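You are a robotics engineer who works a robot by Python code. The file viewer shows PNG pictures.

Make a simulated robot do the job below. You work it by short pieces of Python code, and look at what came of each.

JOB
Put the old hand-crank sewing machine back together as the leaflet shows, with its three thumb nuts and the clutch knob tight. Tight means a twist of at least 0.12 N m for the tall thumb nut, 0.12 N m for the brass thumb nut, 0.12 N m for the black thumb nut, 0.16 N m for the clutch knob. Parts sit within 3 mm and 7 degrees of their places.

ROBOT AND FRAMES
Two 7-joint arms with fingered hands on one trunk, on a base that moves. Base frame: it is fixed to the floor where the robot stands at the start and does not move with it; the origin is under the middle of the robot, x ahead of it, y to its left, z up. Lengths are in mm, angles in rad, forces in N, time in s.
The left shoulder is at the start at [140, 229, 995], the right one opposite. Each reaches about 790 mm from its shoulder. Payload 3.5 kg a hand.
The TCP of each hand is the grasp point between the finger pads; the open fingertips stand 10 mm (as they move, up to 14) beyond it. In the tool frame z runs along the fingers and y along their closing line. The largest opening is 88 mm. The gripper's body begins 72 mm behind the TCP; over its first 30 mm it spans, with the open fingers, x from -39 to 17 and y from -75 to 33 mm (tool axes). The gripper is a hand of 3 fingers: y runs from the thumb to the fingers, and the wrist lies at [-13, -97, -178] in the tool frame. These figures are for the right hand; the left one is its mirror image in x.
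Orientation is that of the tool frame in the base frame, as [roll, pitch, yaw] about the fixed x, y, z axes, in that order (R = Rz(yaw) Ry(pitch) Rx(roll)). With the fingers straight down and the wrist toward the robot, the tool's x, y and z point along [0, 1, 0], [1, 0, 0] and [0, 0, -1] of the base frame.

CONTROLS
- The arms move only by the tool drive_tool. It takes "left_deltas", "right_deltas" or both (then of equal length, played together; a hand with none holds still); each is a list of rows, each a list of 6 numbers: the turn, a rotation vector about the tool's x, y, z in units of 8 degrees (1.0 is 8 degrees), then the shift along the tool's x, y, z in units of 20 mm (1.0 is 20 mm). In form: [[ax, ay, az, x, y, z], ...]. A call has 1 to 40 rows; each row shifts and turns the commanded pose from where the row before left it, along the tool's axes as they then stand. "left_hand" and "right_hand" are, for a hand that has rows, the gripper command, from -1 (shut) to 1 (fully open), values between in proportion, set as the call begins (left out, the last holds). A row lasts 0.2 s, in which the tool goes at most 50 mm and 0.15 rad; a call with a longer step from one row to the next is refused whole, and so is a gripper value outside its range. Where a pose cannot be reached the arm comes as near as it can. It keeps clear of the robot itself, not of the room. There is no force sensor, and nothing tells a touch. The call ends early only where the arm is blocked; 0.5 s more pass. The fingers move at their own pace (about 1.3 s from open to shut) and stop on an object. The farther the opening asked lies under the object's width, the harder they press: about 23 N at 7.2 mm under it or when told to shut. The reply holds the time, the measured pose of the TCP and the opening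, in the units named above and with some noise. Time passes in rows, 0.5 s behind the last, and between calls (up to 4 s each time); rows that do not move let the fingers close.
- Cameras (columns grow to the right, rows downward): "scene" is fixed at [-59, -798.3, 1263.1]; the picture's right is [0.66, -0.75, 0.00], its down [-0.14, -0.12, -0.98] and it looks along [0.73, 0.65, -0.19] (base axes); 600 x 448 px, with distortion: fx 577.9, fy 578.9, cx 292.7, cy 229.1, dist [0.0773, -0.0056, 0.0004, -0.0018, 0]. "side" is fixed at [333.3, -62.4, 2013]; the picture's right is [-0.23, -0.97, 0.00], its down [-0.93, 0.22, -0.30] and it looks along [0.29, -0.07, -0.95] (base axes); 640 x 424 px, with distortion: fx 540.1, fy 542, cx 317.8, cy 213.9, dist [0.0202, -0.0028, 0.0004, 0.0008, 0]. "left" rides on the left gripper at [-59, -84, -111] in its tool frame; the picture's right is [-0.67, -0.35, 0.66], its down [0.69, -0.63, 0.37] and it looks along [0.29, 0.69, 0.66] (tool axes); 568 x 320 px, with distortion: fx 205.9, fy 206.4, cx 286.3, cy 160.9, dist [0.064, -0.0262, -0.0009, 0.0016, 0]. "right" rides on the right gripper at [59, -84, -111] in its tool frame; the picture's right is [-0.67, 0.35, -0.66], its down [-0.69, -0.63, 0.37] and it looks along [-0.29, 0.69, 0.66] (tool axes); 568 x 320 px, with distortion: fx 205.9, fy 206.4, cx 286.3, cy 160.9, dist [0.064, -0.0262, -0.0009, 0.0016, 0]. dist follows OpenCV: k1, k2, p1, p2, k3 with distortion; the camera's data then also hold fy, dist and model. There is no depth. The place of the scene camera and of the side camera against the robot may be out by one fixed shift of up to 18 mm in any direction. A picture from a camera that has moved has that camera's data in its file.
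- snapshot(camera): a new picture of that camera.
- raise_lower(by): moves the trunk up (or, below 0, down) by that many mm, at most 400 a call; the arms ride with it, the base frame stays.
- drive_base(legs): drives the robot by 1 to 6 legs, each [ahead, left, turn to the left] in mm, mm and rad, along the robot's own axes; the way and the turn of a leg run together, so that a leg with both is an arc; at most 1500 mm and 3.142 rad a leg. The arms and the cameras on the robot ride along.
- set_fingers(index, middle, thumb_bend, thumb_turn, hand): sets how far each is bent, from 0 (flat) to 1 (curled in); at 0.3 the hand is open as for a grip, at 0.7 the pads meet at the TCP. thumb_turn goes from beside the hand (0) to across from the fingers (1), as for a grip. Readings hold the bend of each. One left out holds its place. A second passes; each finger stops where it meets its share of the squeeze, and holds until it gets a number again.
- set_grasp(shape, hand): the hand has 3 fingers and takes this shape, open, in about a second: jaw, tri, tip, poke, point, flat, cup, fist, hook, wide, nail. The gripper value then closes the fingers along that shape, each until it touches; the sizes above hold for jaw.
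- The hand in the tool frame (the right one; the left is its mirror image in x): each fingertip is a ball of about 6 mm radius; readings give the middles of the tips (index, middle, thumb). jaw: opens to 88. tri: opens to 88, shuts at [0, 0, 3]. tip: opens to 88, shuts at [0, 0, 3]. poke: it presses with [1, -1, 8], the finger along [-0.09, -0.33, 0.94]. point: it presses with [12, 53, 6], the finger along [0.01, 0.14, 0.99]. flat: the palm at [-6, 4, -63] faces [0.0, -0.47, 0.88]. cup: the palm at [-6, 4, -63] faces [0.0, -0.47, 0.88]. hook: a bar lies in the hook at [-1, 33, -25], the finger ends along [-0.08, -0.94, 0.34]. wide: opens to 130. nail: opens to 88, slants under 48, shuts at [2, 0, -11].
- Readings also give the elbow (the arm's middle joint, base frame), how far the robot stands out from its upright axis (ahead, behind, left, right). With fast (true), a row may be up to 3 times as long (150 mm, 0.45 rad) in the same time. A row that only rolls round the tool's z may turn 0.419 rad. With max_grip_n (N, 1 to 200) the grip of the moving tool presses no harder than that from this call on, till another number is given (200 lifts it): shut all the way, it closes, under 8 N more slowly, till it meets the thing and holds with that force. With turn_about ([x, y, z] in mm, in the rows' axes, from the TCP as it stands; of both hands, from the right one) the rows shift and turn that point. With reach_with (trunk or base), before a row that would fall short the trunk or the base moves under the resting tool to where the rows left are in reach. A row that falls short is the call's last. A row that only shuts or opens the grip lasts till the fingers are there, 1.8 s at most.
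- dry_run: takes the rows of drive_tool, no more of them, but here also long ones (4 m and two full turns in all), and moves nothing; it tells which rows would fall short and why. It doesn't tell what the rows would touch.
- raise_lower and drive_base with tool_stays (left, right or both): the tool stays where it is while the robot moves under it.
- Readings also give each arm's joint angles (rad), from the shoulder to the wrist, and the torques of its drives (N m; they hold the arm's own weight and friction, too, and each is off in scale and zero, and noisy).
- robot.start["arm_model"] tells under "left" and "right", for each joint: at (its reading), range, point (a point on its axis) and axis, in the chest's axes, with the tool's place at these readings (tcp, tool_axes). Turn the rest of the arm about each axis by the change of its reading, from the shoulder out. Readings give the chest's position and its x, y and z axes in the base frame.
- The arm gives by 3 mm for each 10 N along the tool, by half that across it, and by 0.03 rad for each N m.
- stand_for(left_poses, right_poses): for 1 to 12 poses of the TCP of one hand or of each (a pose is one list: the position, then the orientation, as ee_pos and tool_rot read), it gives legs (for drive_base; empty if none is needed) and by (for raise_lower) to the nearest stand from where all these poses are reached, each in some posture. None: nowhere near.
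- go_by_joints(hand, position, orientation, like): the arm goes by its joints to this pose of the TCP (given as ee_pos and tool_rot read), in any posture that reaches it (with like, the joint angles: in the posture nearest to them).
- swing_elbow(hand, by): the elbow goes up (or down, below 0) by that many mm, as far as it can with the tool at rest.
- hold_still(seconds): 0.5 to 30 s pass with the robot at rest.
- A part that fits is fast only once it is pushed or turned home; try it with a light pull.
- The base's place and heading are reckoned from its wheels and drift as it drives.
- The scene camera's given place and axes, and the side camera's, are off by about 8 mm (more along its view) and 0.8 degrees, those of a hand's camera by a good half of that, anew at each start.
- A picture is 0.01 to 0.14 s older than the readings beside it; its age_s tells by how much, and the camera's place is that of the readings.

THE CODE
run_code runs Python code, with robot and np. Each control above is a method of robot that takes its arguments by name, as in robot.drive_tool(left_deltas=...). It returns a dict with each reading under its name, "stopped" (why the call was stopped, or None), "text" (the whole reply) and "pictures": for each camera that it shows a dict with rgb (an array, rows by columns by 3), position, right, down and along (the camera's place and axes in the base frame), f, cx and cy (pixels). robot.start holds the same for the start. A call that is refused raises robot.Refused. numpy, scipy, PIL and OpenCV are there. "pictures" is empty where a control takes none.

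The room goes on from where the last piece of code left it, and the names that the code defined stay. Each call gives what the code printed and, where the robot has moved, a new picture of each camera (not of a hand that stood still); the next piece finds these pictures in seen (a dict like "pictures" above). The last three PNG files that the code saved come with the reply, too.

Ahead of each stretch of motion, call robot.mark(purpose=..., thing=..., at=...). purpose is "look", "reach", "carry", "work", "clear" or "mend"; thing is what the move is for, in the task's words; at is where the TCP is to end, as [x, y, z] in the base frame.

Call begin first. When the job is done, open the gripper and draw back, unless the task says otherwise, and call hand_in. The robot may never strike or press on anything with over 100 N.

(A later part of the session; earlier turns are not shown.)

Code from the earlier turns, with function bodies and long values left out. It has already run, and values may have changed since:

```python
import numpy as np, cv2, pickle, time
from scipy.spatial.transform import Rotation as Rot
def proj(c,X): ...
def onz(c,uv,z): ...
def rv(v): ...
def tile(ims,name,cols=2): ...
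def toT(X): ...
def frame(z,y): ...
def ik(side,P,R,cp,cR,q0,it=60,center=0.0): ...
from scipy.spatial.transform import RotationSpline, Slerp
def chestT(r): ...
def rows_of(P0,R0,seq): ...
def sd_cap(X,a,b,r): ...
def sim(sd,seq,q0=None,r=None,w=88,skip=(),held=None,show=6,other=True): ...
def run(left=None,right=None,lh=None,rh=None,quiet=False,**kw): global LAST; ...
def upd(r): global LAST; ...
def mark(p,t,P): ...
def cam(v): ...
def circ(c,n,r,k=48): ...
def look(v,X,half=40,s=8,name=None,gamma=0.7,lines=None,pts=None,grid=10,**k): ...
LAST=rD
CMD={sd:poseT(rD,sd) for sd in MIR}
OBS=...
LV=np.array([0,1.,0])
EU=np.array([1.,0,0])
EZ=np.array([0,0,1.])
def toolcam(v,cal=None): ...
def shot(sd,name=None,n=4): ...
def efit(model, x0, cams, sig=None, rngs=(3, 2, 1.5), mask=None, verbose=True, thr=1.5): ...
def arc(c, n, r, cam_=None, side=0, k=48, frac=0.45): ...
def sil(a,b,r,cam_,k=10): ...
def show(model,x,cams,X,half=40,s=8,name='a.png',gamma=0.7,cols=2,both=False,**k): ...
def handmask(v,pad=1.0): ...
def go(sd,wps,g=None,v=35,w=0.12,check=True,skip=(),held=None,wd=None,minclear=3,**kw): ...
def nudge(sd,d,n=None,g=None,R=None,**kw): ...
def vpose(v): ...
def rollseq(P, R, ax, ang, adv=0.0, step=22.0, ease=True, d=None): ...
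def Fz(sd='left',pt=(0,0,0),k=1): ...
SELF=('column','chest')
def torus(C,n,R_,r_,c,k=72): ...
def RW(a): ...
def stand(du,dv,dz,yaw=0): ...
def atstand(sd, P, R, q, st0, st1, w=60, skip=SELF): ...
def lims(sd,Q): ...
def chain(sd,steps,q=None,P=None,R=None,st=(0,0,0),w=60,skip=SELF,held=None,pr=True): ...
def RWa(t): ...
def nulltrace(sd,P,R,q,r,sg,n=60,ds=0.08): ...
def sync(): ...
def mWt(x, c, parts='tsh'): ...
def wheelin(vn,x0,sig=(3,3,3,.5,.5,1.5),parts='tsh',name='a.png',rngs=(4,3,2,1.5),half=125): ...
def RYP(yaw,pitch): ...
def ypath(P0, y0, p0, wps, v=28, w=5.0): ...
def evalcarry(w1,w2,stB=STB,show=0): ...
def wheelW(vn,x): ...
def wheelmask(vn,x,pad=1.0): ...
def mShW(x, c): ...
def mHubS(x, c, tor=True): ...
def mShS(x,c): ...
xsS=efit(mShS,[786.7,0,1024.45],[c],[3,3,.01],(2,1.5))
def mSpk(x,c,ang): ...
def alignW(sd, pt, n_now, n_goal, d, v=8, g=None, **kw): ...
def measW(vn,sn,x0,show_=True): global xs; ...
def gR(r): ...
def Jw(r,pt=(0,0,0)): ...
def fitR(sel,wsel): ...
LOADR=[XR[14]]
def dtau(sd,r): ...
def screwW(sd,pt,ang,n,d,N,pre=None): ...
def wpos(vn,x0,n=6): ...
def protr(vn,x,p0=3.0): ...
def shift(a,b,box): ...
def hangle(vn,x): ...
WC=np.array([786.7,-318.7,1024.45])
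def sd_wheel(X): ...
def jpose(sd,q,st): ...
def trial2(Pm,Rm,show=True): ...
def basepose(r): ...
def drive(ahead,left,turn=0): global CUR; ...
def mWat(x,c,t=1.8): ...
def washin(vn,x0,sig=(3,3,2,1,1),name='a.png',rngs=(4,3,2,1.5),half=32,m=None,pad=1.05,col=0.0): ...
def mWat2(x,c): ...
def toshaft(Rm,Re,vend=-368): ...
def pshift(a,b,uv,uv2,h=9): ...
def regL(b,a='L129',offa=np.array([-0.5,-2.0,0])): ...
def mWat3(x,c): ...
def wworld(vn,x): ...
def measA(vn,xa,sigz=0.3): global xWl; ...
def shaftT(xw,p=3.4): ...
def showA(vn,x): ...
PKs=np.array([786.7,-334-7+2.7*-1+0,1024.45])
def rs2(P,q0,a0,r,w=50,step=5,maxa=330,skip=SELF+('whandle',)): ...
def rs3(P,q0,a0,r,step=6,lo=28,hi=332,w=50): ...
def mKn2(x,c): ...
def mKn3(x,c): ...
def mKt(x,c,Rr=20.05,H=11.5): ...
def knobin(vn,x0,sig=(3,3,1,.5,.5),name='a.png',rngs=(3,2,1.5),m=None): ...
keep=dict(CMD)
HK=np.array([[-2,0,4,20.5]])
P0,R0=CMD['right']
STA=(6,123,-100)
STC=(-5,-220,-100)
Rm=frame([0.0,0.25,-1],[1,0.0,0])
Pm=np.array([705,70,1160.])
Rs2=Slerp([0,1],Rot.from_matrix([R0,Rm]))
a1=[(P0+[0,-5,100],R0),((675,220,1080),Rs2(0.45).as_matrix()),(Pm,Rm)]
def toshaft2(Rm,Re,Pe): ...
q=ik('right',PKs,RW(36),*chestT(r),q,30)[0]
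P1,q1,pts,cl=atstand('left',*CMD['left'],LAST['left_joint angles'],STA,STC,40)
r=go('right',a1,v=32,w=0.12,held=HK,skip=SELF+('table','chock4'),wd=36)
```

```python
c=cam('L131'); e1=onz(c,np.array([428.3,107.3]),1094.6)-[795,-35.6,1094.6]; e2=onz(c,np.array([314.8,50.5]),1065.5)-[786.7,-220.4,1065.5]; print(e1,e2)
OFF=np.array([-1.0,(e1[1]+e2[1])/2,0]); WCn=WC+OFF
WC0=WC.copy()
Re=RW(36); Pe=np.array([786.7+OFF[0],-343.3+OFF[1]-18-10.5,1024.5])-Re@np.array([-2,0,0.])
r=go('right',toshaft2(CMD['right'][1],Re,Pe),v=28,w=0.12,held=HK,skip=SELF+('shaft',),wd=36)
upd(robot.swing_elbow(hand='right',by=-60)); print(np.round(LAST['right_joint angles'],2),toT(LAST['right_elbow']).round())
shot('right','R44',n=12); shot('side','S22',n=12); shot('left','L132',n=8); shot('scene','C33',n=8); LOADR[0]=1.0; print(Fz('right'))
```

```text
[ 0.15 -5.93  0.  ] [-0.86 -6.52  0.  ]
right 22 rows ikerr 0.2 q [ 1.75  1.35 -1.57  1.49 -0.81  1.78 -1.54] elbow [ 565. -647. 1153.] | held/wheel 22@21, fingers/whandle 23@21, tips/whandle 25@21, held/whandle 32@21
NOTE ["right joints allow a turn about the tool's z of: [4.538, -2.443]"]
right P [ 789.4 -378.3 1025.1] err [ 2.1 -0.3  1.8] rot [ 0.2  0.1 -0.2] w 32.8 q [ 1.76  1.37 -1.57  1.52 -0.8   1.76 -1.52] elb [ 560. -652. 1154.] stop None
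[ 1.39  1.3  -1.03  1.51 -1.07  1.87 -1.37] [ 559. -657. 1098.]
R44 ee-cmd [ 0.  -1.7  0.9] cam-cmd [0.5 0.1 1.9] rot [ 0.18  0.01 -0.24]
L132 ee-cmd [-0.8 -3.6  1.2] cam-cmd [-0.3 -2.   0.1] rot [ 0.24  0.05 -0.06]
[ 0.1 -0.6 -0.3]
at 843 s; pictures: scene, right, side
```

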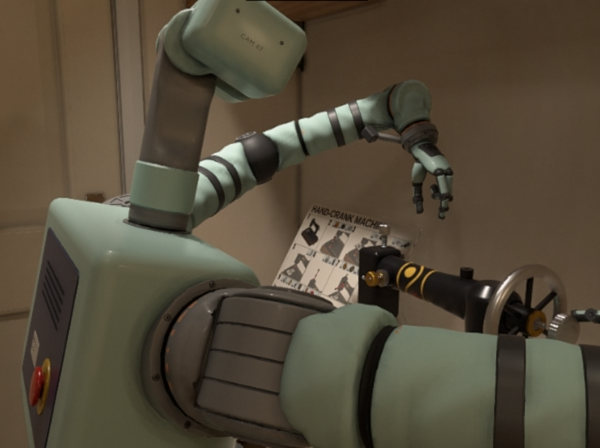

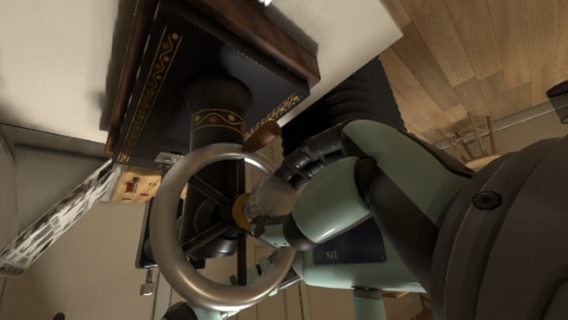

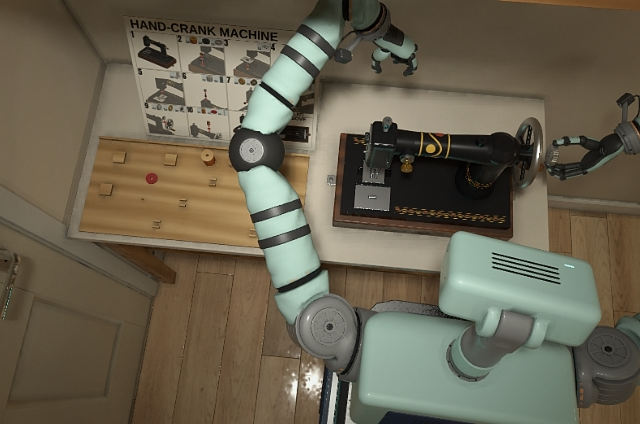

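```python
def wheelfit(vn,Cg,extra=None,name=None):
    P,R=vpose(vn); nt=R.T@LV; e0=R.T@(-EZ); x0=np.r_[R.T@(Cg-P),-np.degrees(nt[1]),np.degrees(nt[0]),np.degrees(np.arctan2(e0[1],e0[0]))]
    c=toolcam(vn); m=handmask(vn,1.15).copy()
    if extra is not None: cv2.fillConvexPoly(m,cv2.convexHull(np.round(proj(c,extra)).astype(np.int32)),1)
    c2=dict(c); c2['mask']=m; c2['f32']=255*(c['f32']/255)**0.55; mm=lambda x,c:mWt(x,c,'ts'); x=efit(mm,x0,[c2],(3,3,3,.6,.6,5),(5,3,2,1.5))
    if name: show(mm,x,[c],x[:3],100,4.4,name,0.5,both=True)
    C,n=wworld(vn,x); print('wheel',C.round(2),np.degrees(n[[0,2]]).round(2),'handle %.1f'%hangle(vn,x)); return x,C,n
KHULL=np.vstack([circ([-2,0,-3],EZ,22),circ([-2,0,11],EZ,22)])
xW44,C,n=wheelfit('R44',WCn,KHULL)
def mKt2(x,c,Rr=20.0,H=11.0):
    n=rv(np.radians([x[3],x[4],0]))@EZ; T=np.array(x[:3])
    return [arc(T,n,Rr,c,-1,frac=0.55),arc(T,n,Rr,c,1,frac=0.42),arc(T+n*H,n,Rr,c,1,frac=0.42)]
ims=[]
for k in ('R41','R42','R43','R44'):
    x=washin(k,[-2.3,-0.6,-1.2,0,0] if k!='R41' else [-1.8,1.6,-1.4,0,0],(3,3,1.5,2,2),None,(2.5,2,1.5),m=mKt2,pad=0.85); c=toolcam(k); ims.append(look(c,x[:3]+[0,0,3],36,6.2,gamma=0.5)); ims.append(look(c,x[:3]+[0,0,3],36,6.2,gamma=0.5,lines=mKt2(x,c)))
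tile(ims,'a.png',4); xk44=x; T,nk=wworld('R44',x); print('knob',T,np.degrees(nk[[0,2]]),'lead-wheel',T+nk*12-C)
o=[]
for k,h in (('S22',22),('C33',32)):
    c=cam(k); off=np.array([xsS[0],WC[1]+xsS[1],WC[2]-0.2])-C; L=[circ(T+off,nk,20),circ(T+off+nk*11,nk,20),circ(C+off-LV*14.7,LV,15.9)]+torus(C+off,LV,62.09,8,c)
    o+=[look(c,T+off+[0,15,0],h,230/h,gamma=0.6),look(c,T+off+[0,15,0],h,230/h,gamma=0.6,lines=L)]
tile(o,'b.png',4)
```

```text
fit [-3.15  1.57 54.76 -0.36  0.29 53.48] +- [0.14 0.16 0.34 0.4  0.34 0.21] n 190 med px 0.23
wheel [ 784.32 -324.06 1025.46] [ 0.27 -0.28] handle 0.5
fit [-1.92  1.9  -1.5  -0.9  -1.16] +- [0.43 0.85 1.09 1.08 1.29] n 45 med px 0.21
fit [-3.2  -0.51 -1.26 -0.48 -0.11] +- [0.48 0.94 1.37 1.8  1.35] n 30 med px 0.23
fit [-3.72 -0.3  -1.33  1.85  2.05] +- [0.44 0.98 1.24 1.66 1.35] n 31 med px 0.18
fit [-3.7  -1.12 -1.25 -0.61 -0.75] +- [0.54 1.18 1.32 1.52 1.45] n 26 med px 0.40
knob [ 785.22 -380.08 1027.78] [-0.72  0.13] lead-wheel [  0.74 -44.03   2.35]
at 843 s; pictures: a.png, b.png
```

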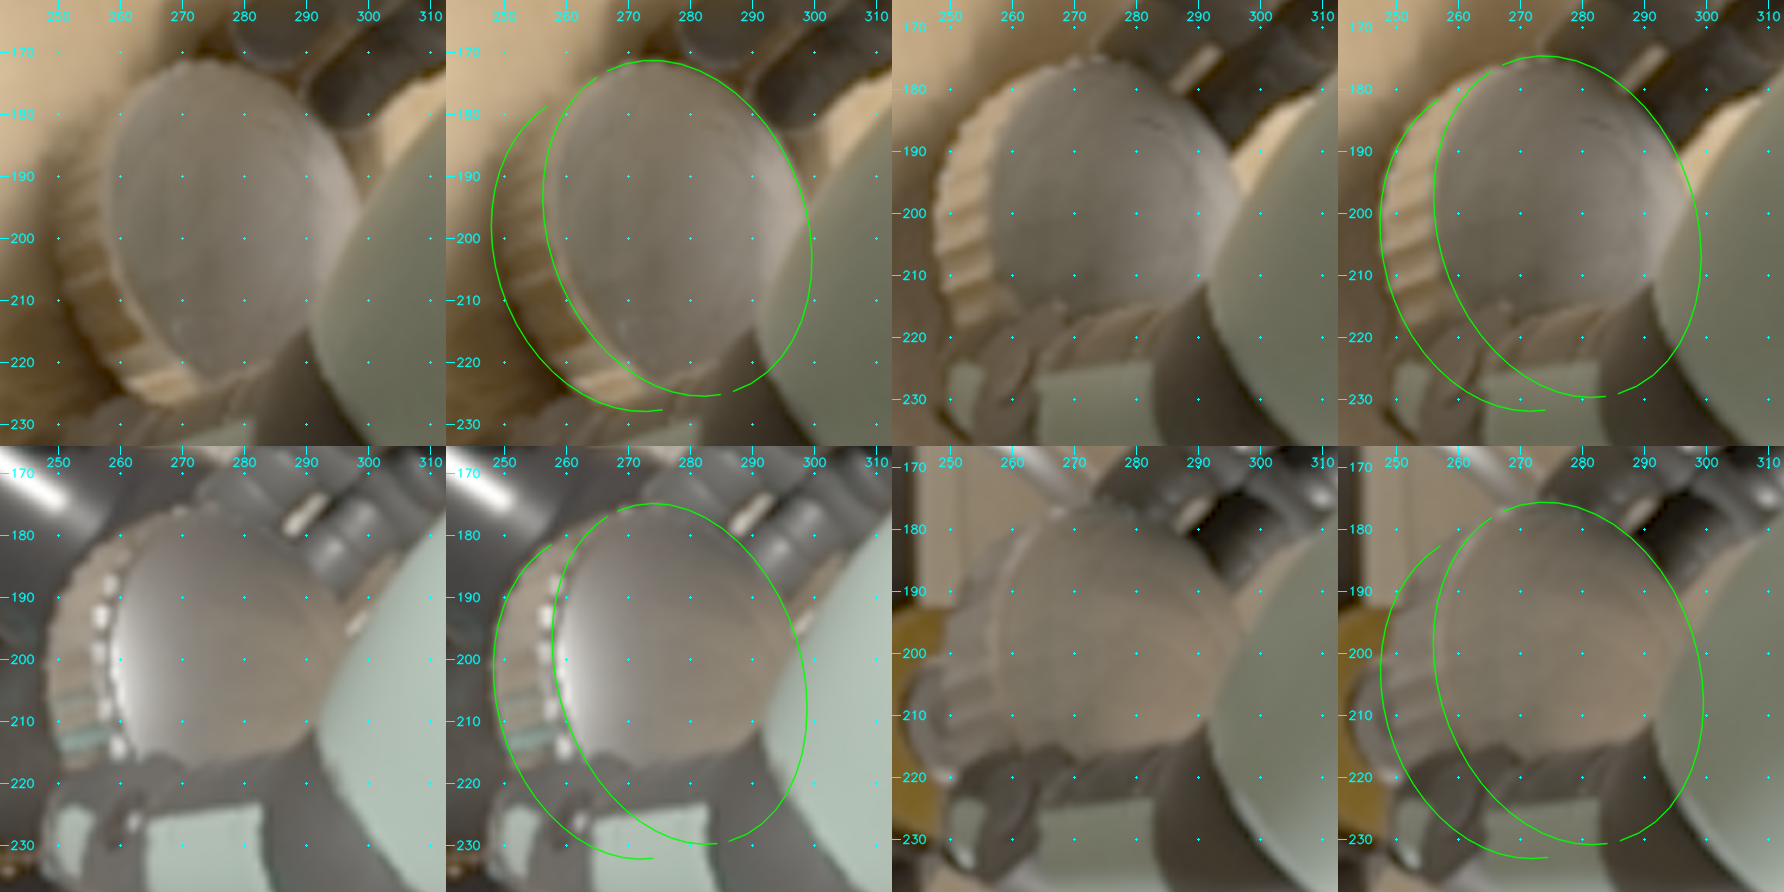

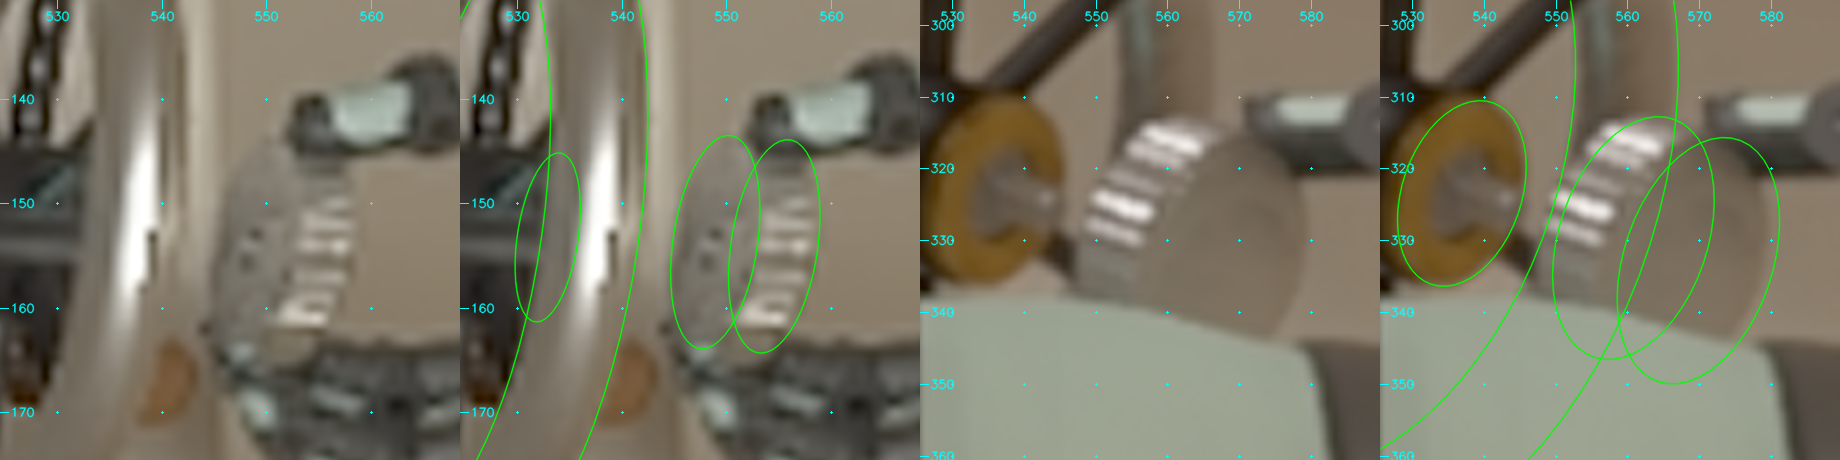

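```python
def shifted(c,d):
    q=dict(c); q['position']=c['position']+d; return q
def mWorld(x,c,parts='sw'):
    C=np.array(x[:3]); o=[]
    if 's' in parts:
        for k in range(6):
            e=np.array([np.sin(np.radians(60*k+x[3])),0,-np.cos(np.radians(60*k+x[3]))]); o+=sil(C+e*24,C+e*48,3.83,c,10)
    if 'w' in parts: o+=[arc(C-LV*14.7,LV,15.9,c,-1,frac=0.5),arc(C-LV*12.1,LV,15.9,c,1,frac=0.4)]
    if 't' in parts: o+=torus(C,LV,62.09,7.99,c)
    return o
# reference places of the wheel in the fixed cameras (pictures with the hand away)
cC=cam('C32'); xC=efit(lambda x,c:mWorld(x,c,'swt'),[*WC,0],[cC],[2,2,2,2],(3,2,1.5)); cS=cam('S20')
xS=efit(lambda x,c:mWorld(x,c,'st'),[*WC,0],[cS],[2,2,2,2],(2,1.5))
tile([look(cC,WC,62,7,gamma=0.6,lines=mWorld(xC,cC,'swt')),look(cS,WC,44,10,gamma=0.6,lines=mWorld(xS,cS,'st'))],'a.png')
xS2=efit(lambda x,c:mWorld(x,c,'st'),[*WC,0],[cam('S22')],[2,2,2,2],(2,1.5))
```

```text
fit [ 787.   -317.37 1023.65    0.01] +- [1.   0.74 0.42 0.32] n 298 med px 0.24
fit [ 786.48 -318.72 1024.03    0.07] +- [0.86 0.66 1.63 0.92] n 203 med px 0.35
fit [ 786.75 -318.99 1023.62    0.19] +- [0.86 0.65 1.63 0.67] n 242 med px 0.24
at 843 s; pictures: a.png
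```

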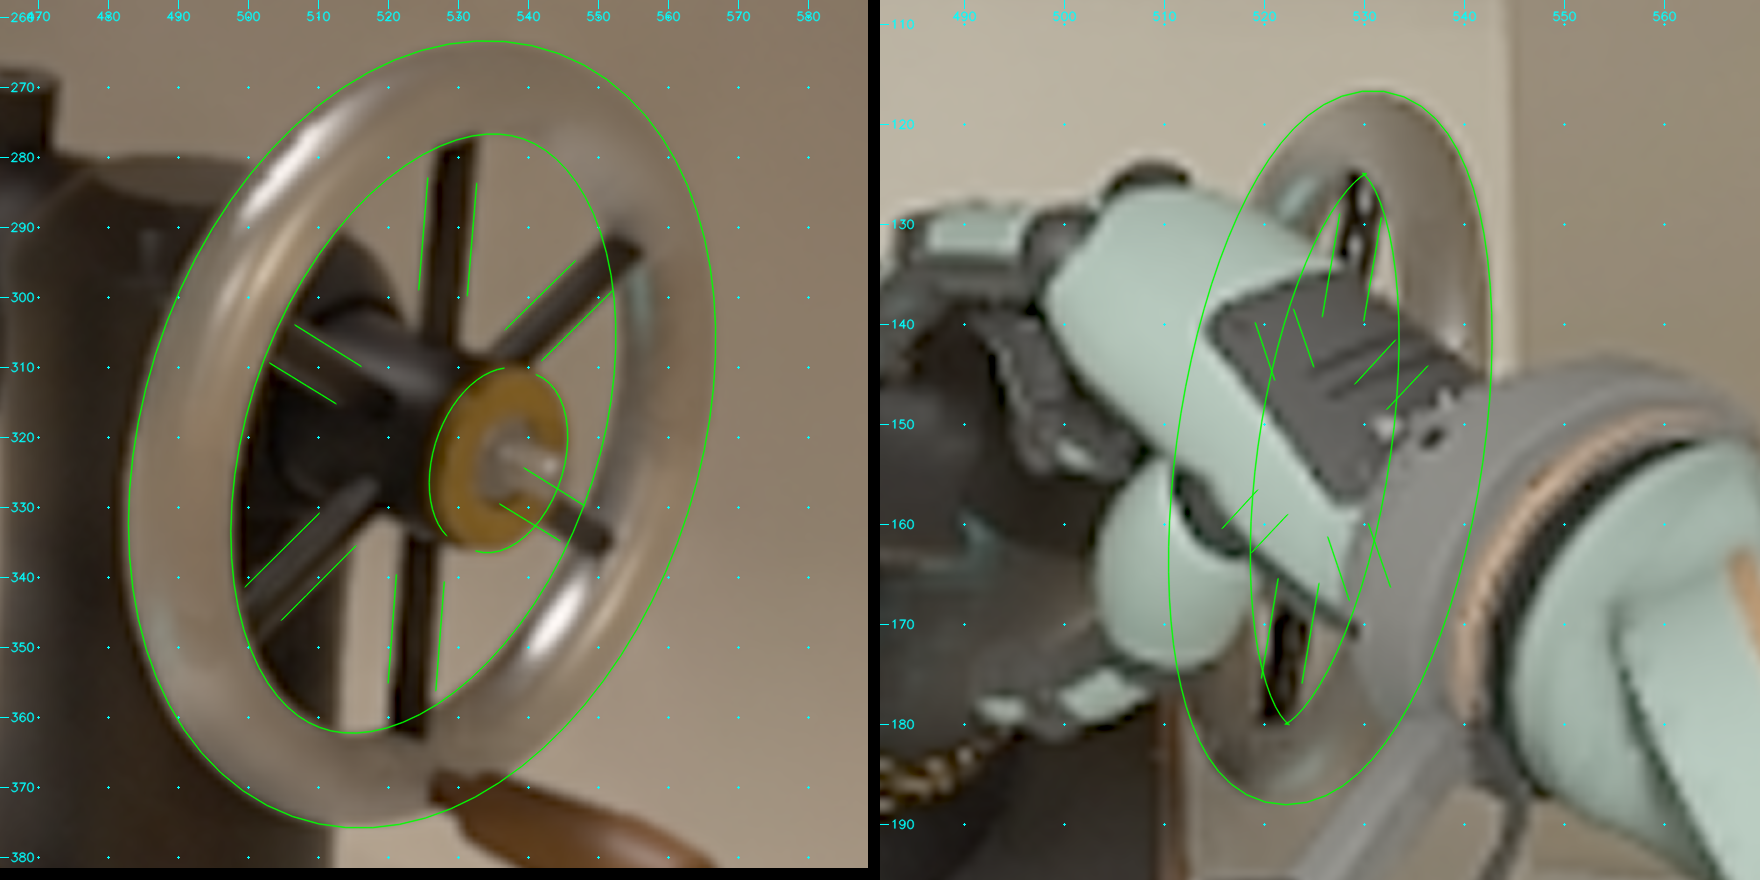

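```python
def relcams(vn,sn,cn,C):
    # cameras in a frame whose origin is the wheel's centre
    cs=[]
    ch=cam(vn); ch=shifted(ch,-C); ch['mask']=handmask(vn,0.85); ch['f32']=255*(ch['f32']/255)**0.6; ch['k']='h'; cs.append(ch)
    if sn: c=shifted(cam(sn),-xS2[:3]); c['k']='s'; cs.append(c)
    if cn: c=shifted(cam(cn),-xC[:3]); c['k']='c'; m=np.zeros(c['f32'].shape[:2],np.uint8); f=c['f32']; m[(f[...,1]>f[...,0]+4)]=1; c['mask']=cv2.dilate(m,np.ones((5,5),np.uint8)); cs.append(c)
    return cs
def mKrel(x,c,Rr=20.0,H=10.6):
    n=np.array([np.radians(x[3]),1,np.radians(x[4])]); n/=np.linalg.norm(n); T=np.array(x[:3]); B=T+n*H
    if c['k']=='h': return [arc(T,n,Rr,c,-1,frac=0.55),arc(T,n,Rr,c,1,frac=0.42),arc(B,n,Rr,c,1,frac=0.42)]
    if c['k']=='s': return [arc(T,n,Rr,c,1,frac=0.33),arc(B,n,Rr,c,1,frac=0.4),arc(B+n*0.8,n,Rr-0.8,c,-1,frac=0.4)]
    return [arc(T,n,Rr,c,-1,frac=0.55),arc(T,n,Rr,c,1,frac=0.45),arc(B,n,Rr,c,1,frac=0.45)]+sil(T,B,Rr,c,8)
def showrel(x,cs,name='a.png'):
    o=[]
    for c in cs:
        h={'h':34,'s':17,'c':24}[c['k']]; X=np.array(x[:3])+[0,5,0]; o+=[look(c,X,h,300/h,gamma=0.8 if c['k']=='h' else 0.6,lines=mKrel(x,c))]
    tile(o,name,3)
cs=relcams('R44','S22','C33',C); x0=np.r_[T-C,0,0]
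for sub in ([0],[1],[2],[0,1,2]):
    x=efit(mKrel,x0,[cs[i] for i in sub],(2,2,2,1.5,1.5),(2,1.5,1.2))
showrel(x,cs); xr44=x; P,R=vpose('R44'); print('in hand',R.T@(x[:3]+C-P))
```

```text
fit [  0.55 -55.75   2.    -0.67   0.08] +- [1.02 1.42 0.74 1.08 1.36] n 30 med px 0.29
fit [  0.62 -55.39   1.79   0.35   0.17] +- [1.08 0.78 1.72 1.14 0.96] n 69 med px 0.20
fit [ -0.37 -54.39   1.77   1.35  -1.52] +- [1.6  1.07 0.69 0.94 1.23] n 52 med px 0.32
fit [ -0.01 -54.65   2.2    0.48  -0.9 ] +- [0.32 0.22 0.33 0.81 0.94] n 153 med px 0.37
in hand [-4.37 -0.48  0.12]
at 843 s; pictures: a.png
```

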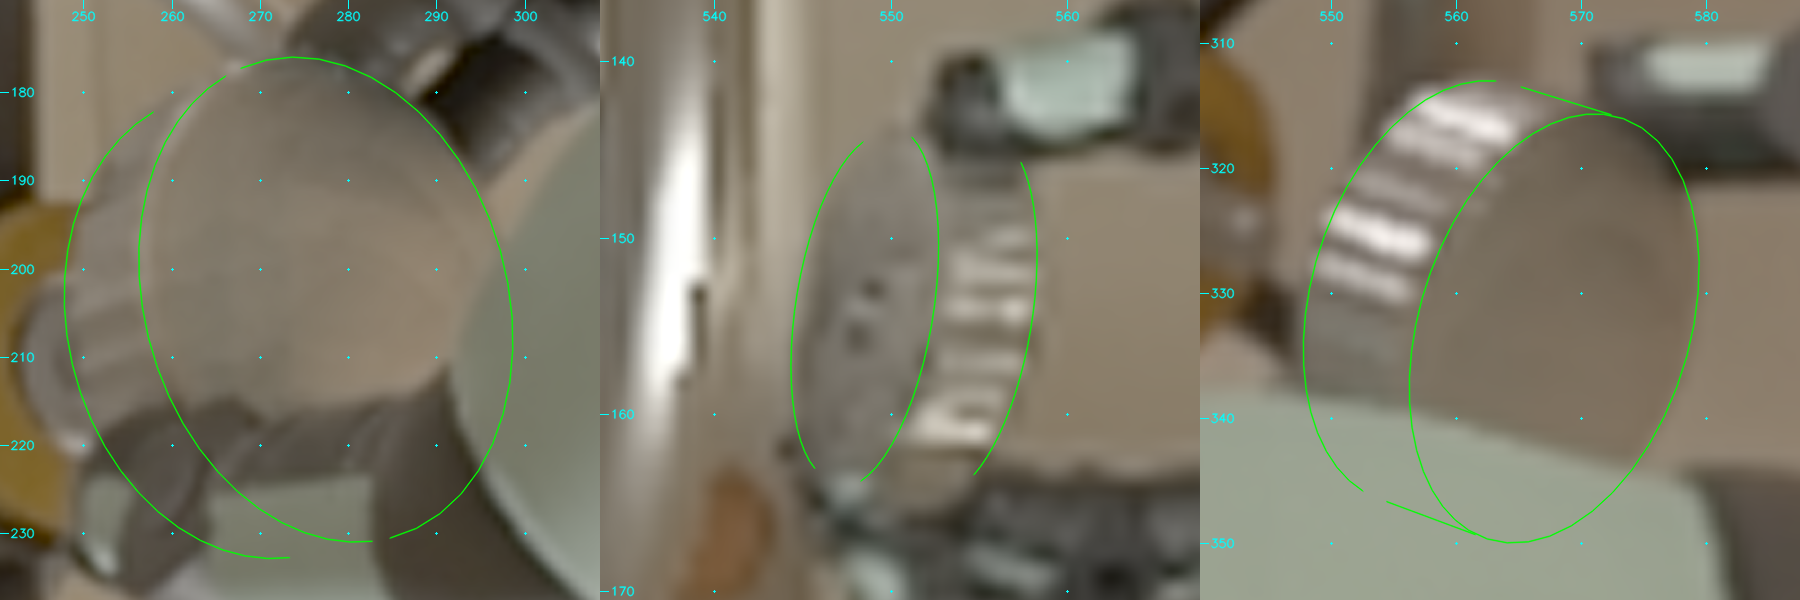

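```python
KT=np.array([-4.2,-0.6,0.0]); nk=np.array([np.radians(0.3),1,np.radians(-0.3)]); nk/=np.linalg.norm(nk)
alignW('right',KT+[0,0,11.6],nk,LV,[-0.2,16,-2.0],v=6); print(Fz('right'))
NV=[45,23,34]
def measK(pr=True,fixed=True,x0=None):
    global C,xWl
    vn,sn,cn='R%d'%NV[0],'S%d'%NV[1],'C%d'%NV[2]; NV[0]+=1; NV[1]+=1; NV[2]+=1
    shot('right',vn,n=10); shot('side',sn,n=10); shot('scene',cn,n=8)
    xWl,C2,n=wheelfit(vn,C,KHULL+[-2,0,0]); P,R=vpose(vn); e=P+R@KT-C2; nz=R[:,2]
    cs=relcams(vn,sn,cn,C2); x=efit(mKrel,np.r_[e,np.degrees(nz[[0,2]])] if x0 is None else x0,cs,(1,1,1,1.5,1.5),(2,1.5,1.2)); showrel(x,cs)
    print(vn,'by hand pose',e.round(2),'fit',x.round(2),'lead to stub tip %.1f'%(-24.7-(e[1]+11.6)),'in hand',(R.T@(x[:3]+C2-P)).round(2),'w',LAST['right_width']); return e,x
e,x=measK()
```

```text
NOTE ["right joints allow a turn about the tool's z of: [4.712, -2.443]"]
right P [ 786.5 -364.  1019.9] err [-0.6 -2.  -1.4] rot [-0.1 -0.   0.1] w 32.2 q [ 1.39  1.28 -1.03  1.53 -1.06  1.83 -1.33] elb [ 567. -657. 1099.] stop None
[-0.1 -1.1  0.5]
R45 ee-cmd [-0.6 -2.  -1.4] cam-cmd [ 0.6 -1.9 -1. ] rot [ 0.01 -0.    0.04]
fit [-4.51 -2.02 39.77  0.11  0.85 53.48] +- [0.13 0.17 0.3  0.37 0.29 0.2 ] n 178 med px 0.24
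wheel [ 784.45 -324.17 1024.56] [ 0.41 -0.09] handle 0.5
fit [ -1.02 -39.58  -1.37   0.53   0.38] +- [0.25 0.19 0.27 0.74 0.87] n 154 med px 0.33
R45 by hand pose [ -0.35 -39.77  -1.55] fit [ -1.02 -39.58  -1.37   0.53   0.38] lead to stub tip 3.5 in hand [-4.85 -0.34  0.19] w 32.2
at 844 s; pictures: scene, right, side, a.png
```

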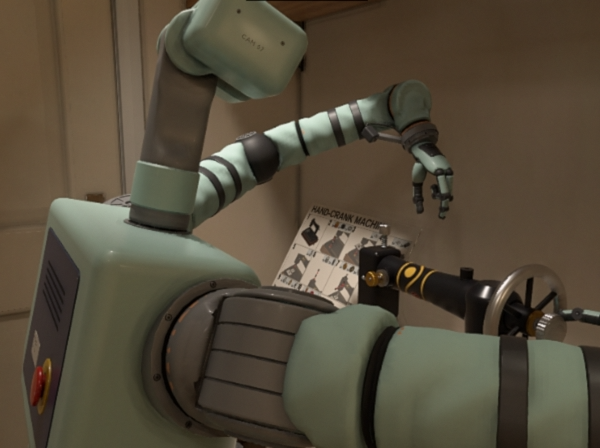

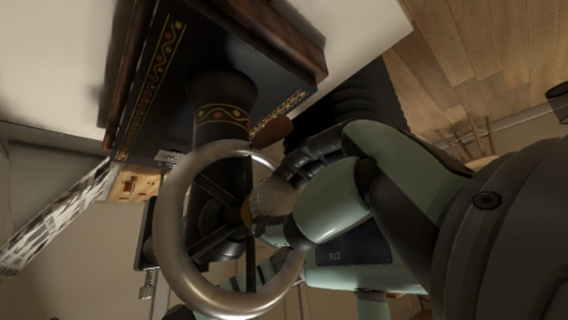

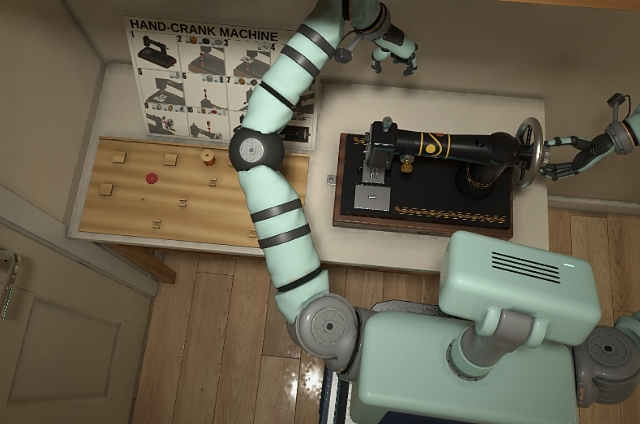

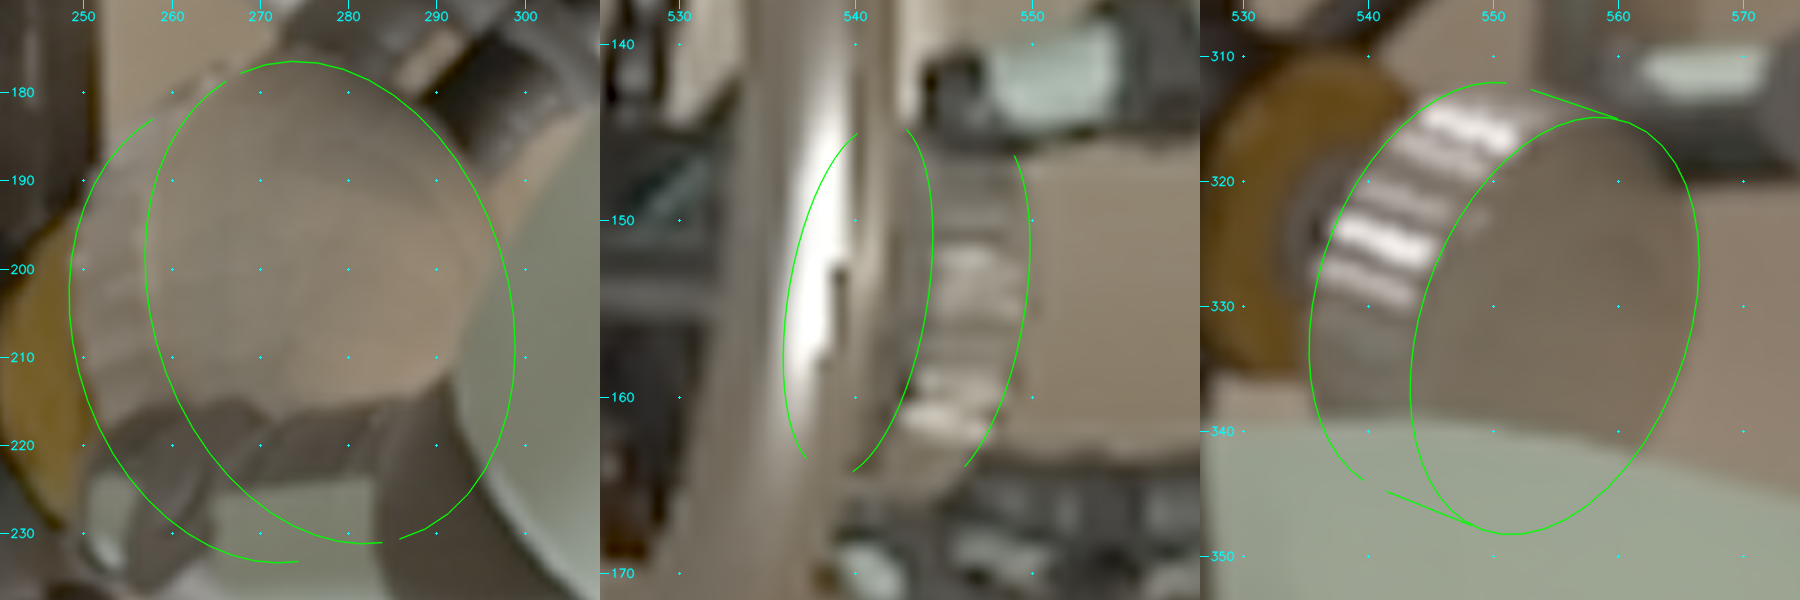

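```python
KT=np.array([-4.75,-0.4,0.1]); nudge('right',[0.85,2.0,1.4],n=2); print(Fz('right'),LAST['right_fingertips']); e,x=measK()
```

```text
NOTE ["right joints allow a turn about the tool's z of: [4.712, -2.443]"]
right P [ 787.7 -361.  1022.9] err [-0.4 -1.   0.2] rot [-0.1 -0.  -0. ] w 32.2 q [ 1.39  1.27 -1.03  1.52 -1.06  1.83 -1.33] elb [ 571. -655. 1097.] stop None
[-0.1 -0.2 -0.5] [[6.2, 20.8, 2.9], [-9.1, 23.0, 2.9], [0.3, -22.7, 1.1]]
R46 ee-cmd [-0.4 -1.   0.2] cam-cmd [ 1.4 -2.5  0.6] rot [ 0.01  0.04 -0.02]
fit [-4.58  0.36 38.24  0.02  0.92 53.37] +- [0.14 0.16 0.3  0.39 0.28 0.21] n 176 med px 0.24
wheel [ 784.43 -323.55 1025.71] [ 0.47 -0.21] handle 0.6
fit [  0.18 -38.38   0.33   0.98  -0.37] +- [0.19 0.17 0.28 0.66 0.84] n 156 med px 0.24
R46 by hand pose [  0.49 -38.14   0.5 ] fit [  0.18 -38.38   0.33   0.98  -0.37] lead to stub tip 1.8 in hand [-4.9  -0.07 -0.13] w 32.2
at 845 s; pictures: scene, side, a.png
```

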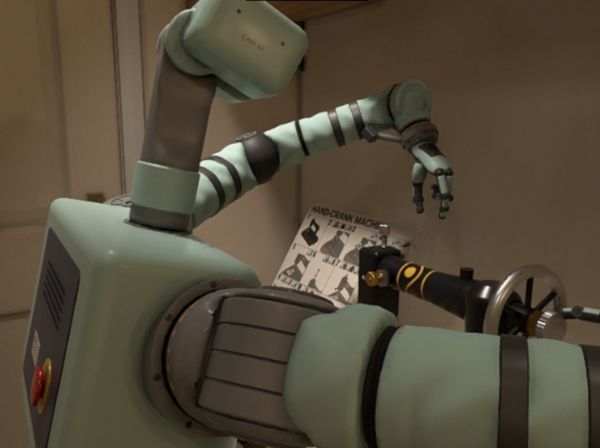

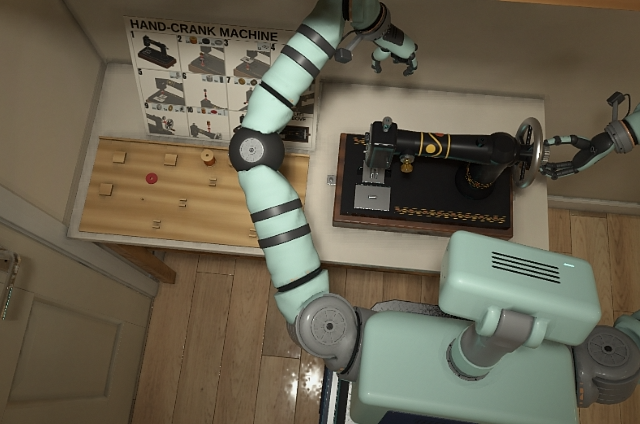

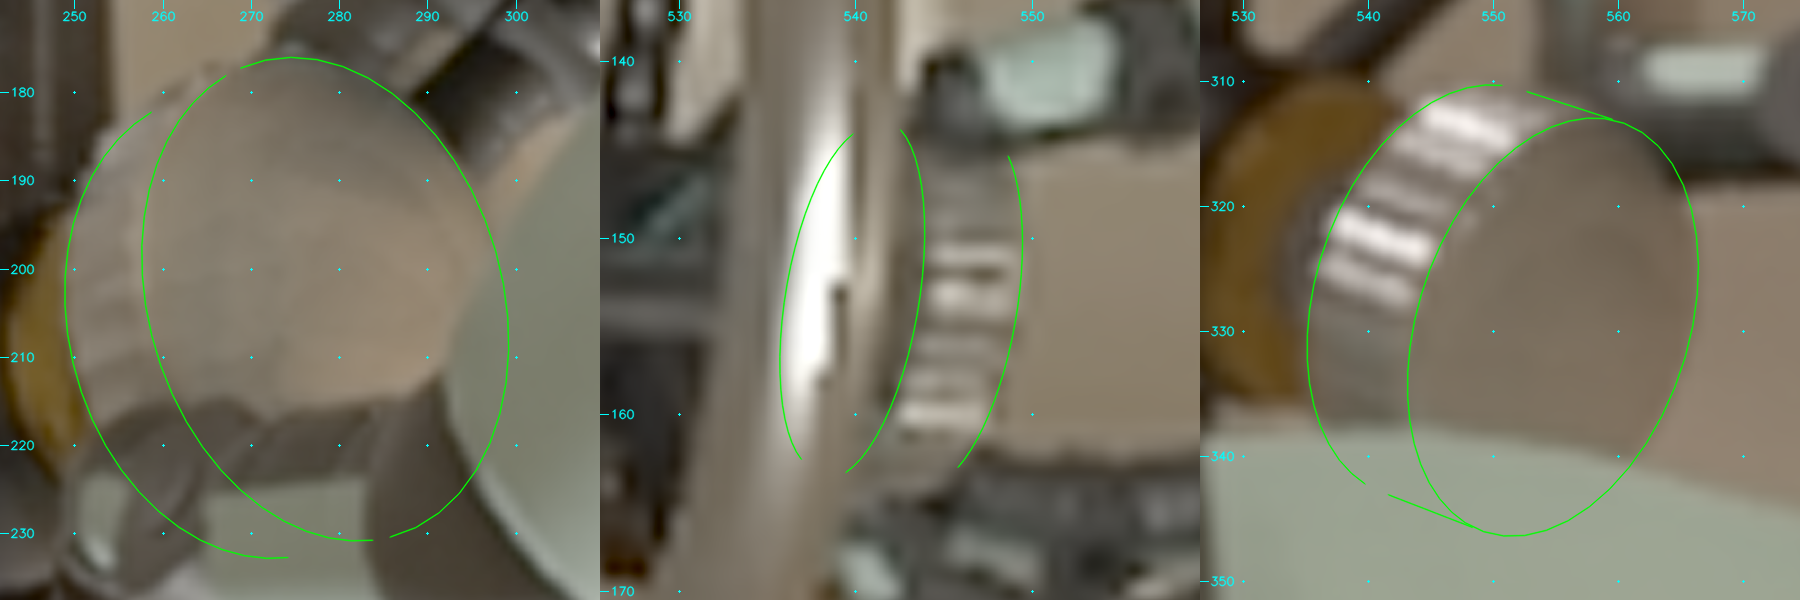

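```python
KT=np.array([-4.85,-0.25,0.0]); nudge('right',[-0.25,6.0,-0.25],n=3); print(Fz('right'),LAST['right_fingertips']); e,x=measK()
```

```text
NOTE ["right joints allow a turn about the tool's z of: [4.712, -2.443]"]
right P [ 786.7 -355.1 1024.1] err [-1.1 -1.1  1.7] rot [-0.1  0.2 -0. ] w 32.5 q [ 1.4   1.26 -1.02  1.54 -1.06  1.81 -1.3 ] elb [ 568. -652. 1094.] stop None
[-0.2 -1.6  0.4] [[6.2, 20.8, 2.9], [-9.1, 23.0, 2.9], [0.3, -22.7, 1.1]]
R47 ee-cmd [-1.1 -1.1  1.7] cam-cmd [ 0.8 -1.4  1.6] rot [-0.02  0.11 -0.04]
fit [-4.07  0.63 31.27  0.11  0.92 53.48] +- [0.13 0.14 0.27 0.34 0.29 0.2 ] n 175 med px 0.22
wheel [ 783.83 -324.04 1026.12] [ 0.55 -0.17] handle 0.4
fit [  0.05 -30.45   0.18  -0.17  -1.09] +- [0.22 0.21 0.24 0.79 0.84] n 156 med px 0.31
R47 by hand pose [  0.03 -31.28   1.02] fit [  0.05 -30.45   0.18  -0.17  -1.09] lead to stub tip -5.0 in hand [-4.33  0.42  0.82] w 32.5
at 846 s; pictures: scene, right, side, a.png
```

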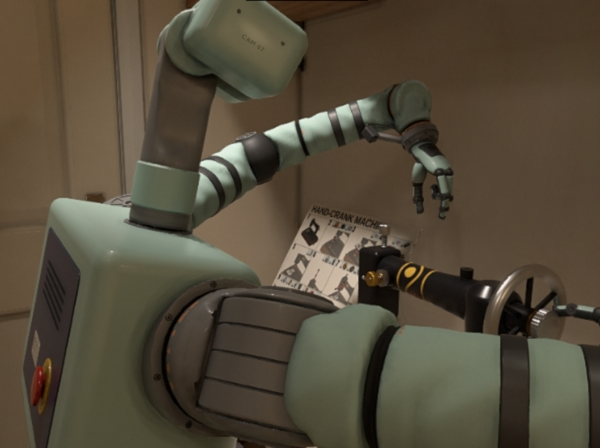

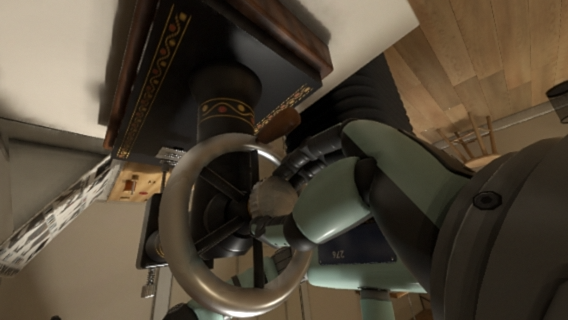

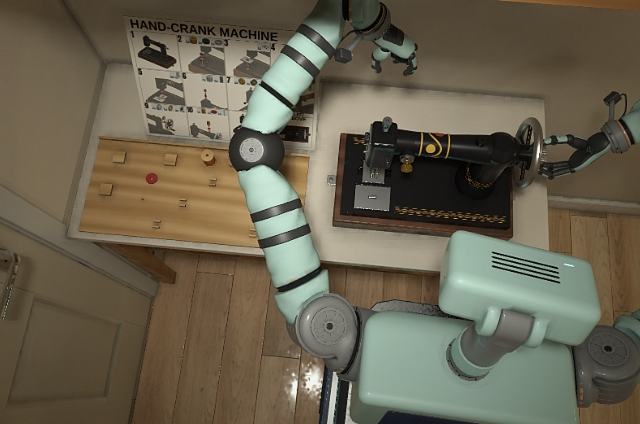

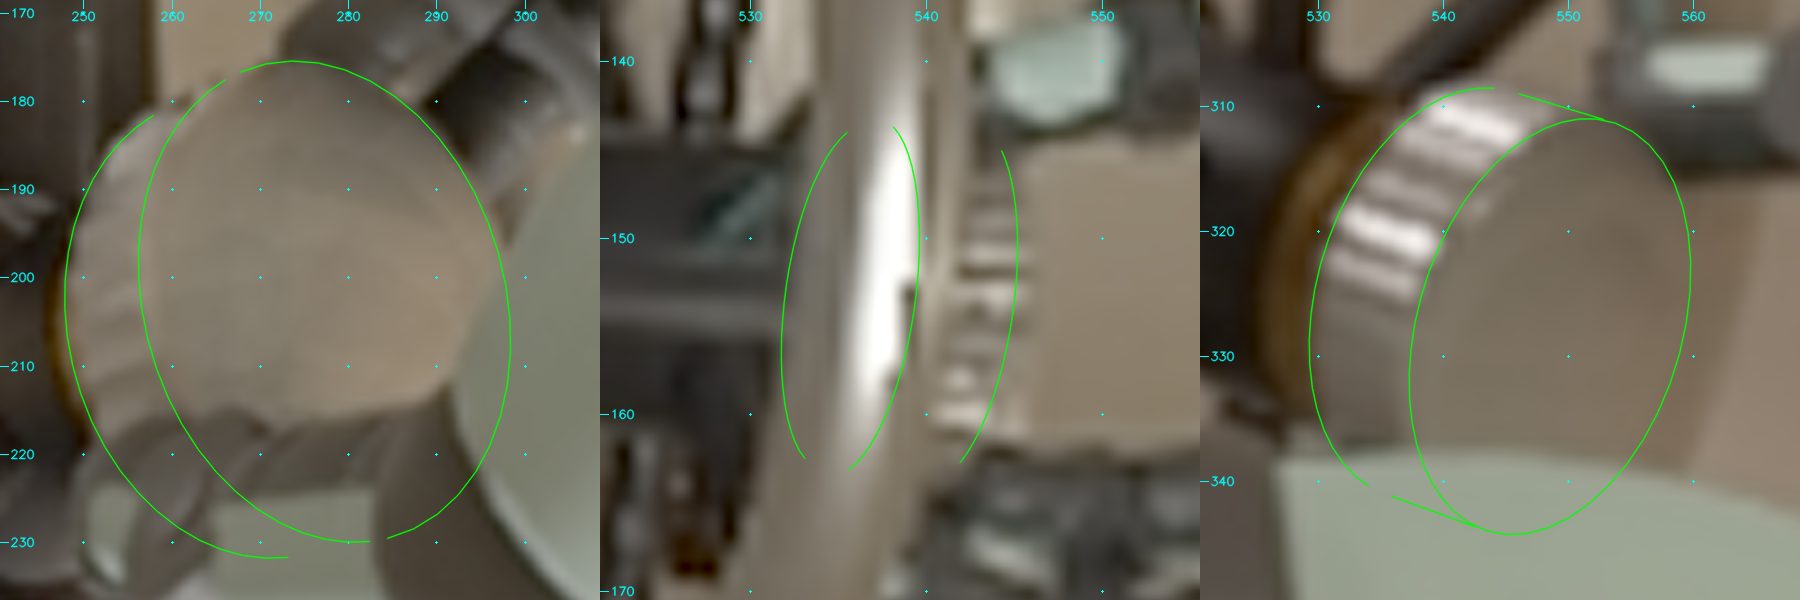

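```python
mark('work','clutch knob',CMD['right'][0]+[0,4,0]); OBS.pop('shaft',None); LOADR[0]=0
WC=C.copy(); OBS['whandle']=lambda X:sd_cap(X,WC+[0,-14,-61],WC+[0,-48,-61],8.7)
P,R=CMD['right']; s_=rollseq(P,R,(-4.2,0.2),240,adv=1.8,step=19)
q,wo,Q=sim('right',s_,w=36,skip=SELF,show=4); print(lims('right',Q),np.abs(np.diff(Q,axis=0)).max(0).round(2),Q[:,5].round(2))
t=robot.dry_run(right_deltas=rows_of(P,R,s_))['text'].split('\n')[0]; print(t)
if 'every row is in reach' in t:
    run(right=s_); print(Fz('right'),LAST['right_fingertips']); TURN=[240]
    e,x=measK()
```

```text
right 14 rows ikerr 0.2 q [ 1.99  1.58 -2.17  2.14  1.16  0.64  1.73] elbow [ 499. -678. 1184.] | tips/wheel 7@13, fingers/wheel 11@13, fingers/whandle 15@7, tips/whandle 21@7
[0.97 0.98 0.39 0.37 1.7  0.55 1.28] [0.15 0.08 0.11 0.14 0.27 0.26 0.35] [1.94 2.13 2.26 2.31 2.27 2.16 2.02 1.86 1.69 1.51 1.3  1.06 0.8  0.64]
every row is in reach
NOTE ["right joints allow a turn about the tool's z of: [0.524, -6.283]"]
right P [ 784.7 -354.2 1028.9] err [ 0.2 -2.  -0. ] rot [ 0.7  0.5 -0.6] w 32.5 q [ 1.99  1.62 -2.14  2.17  1.17  0.61  1.74] elb [ 490. -682. 1178.] stop None
[ 3.  -0.3  4.5] [[4.4, 21.3, 2.9], [-9.1, 23.0, 2.9], [1.4, -22.5, 1.9]]
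R48 ee-cmd [ 0.2 -2.  -0. ] cam-cmd [ 0.  -2.5 -0.4] rot [ 0.7   0.43 -0.49]
fit [ -5.5    0.5   30.15  -0.32  -0.89 173.2 ] +- [0.12 0.13 0.24 0.31 0.28 0.2 ] n 175 med px 0.22
wheel [ 784.59 -324.25 1023.72] [0.41 0.08] handle 0.4
fit [ -0.38 -29.97   0.69   1.32   0.32] +- [0.41 0.32 0.23 1.   0.95] n 115 med px 0.33
R48 by hand pose [ -0.78 -30.16   0.2 ] fit [ -0.38 -29.97   0.69   1.32   0.32] lead to stub tip -6.1 in hand [-4.32  0.09  0.2 ] w 32.5
at 850 s; pictures: scene, right, side, a.png
```

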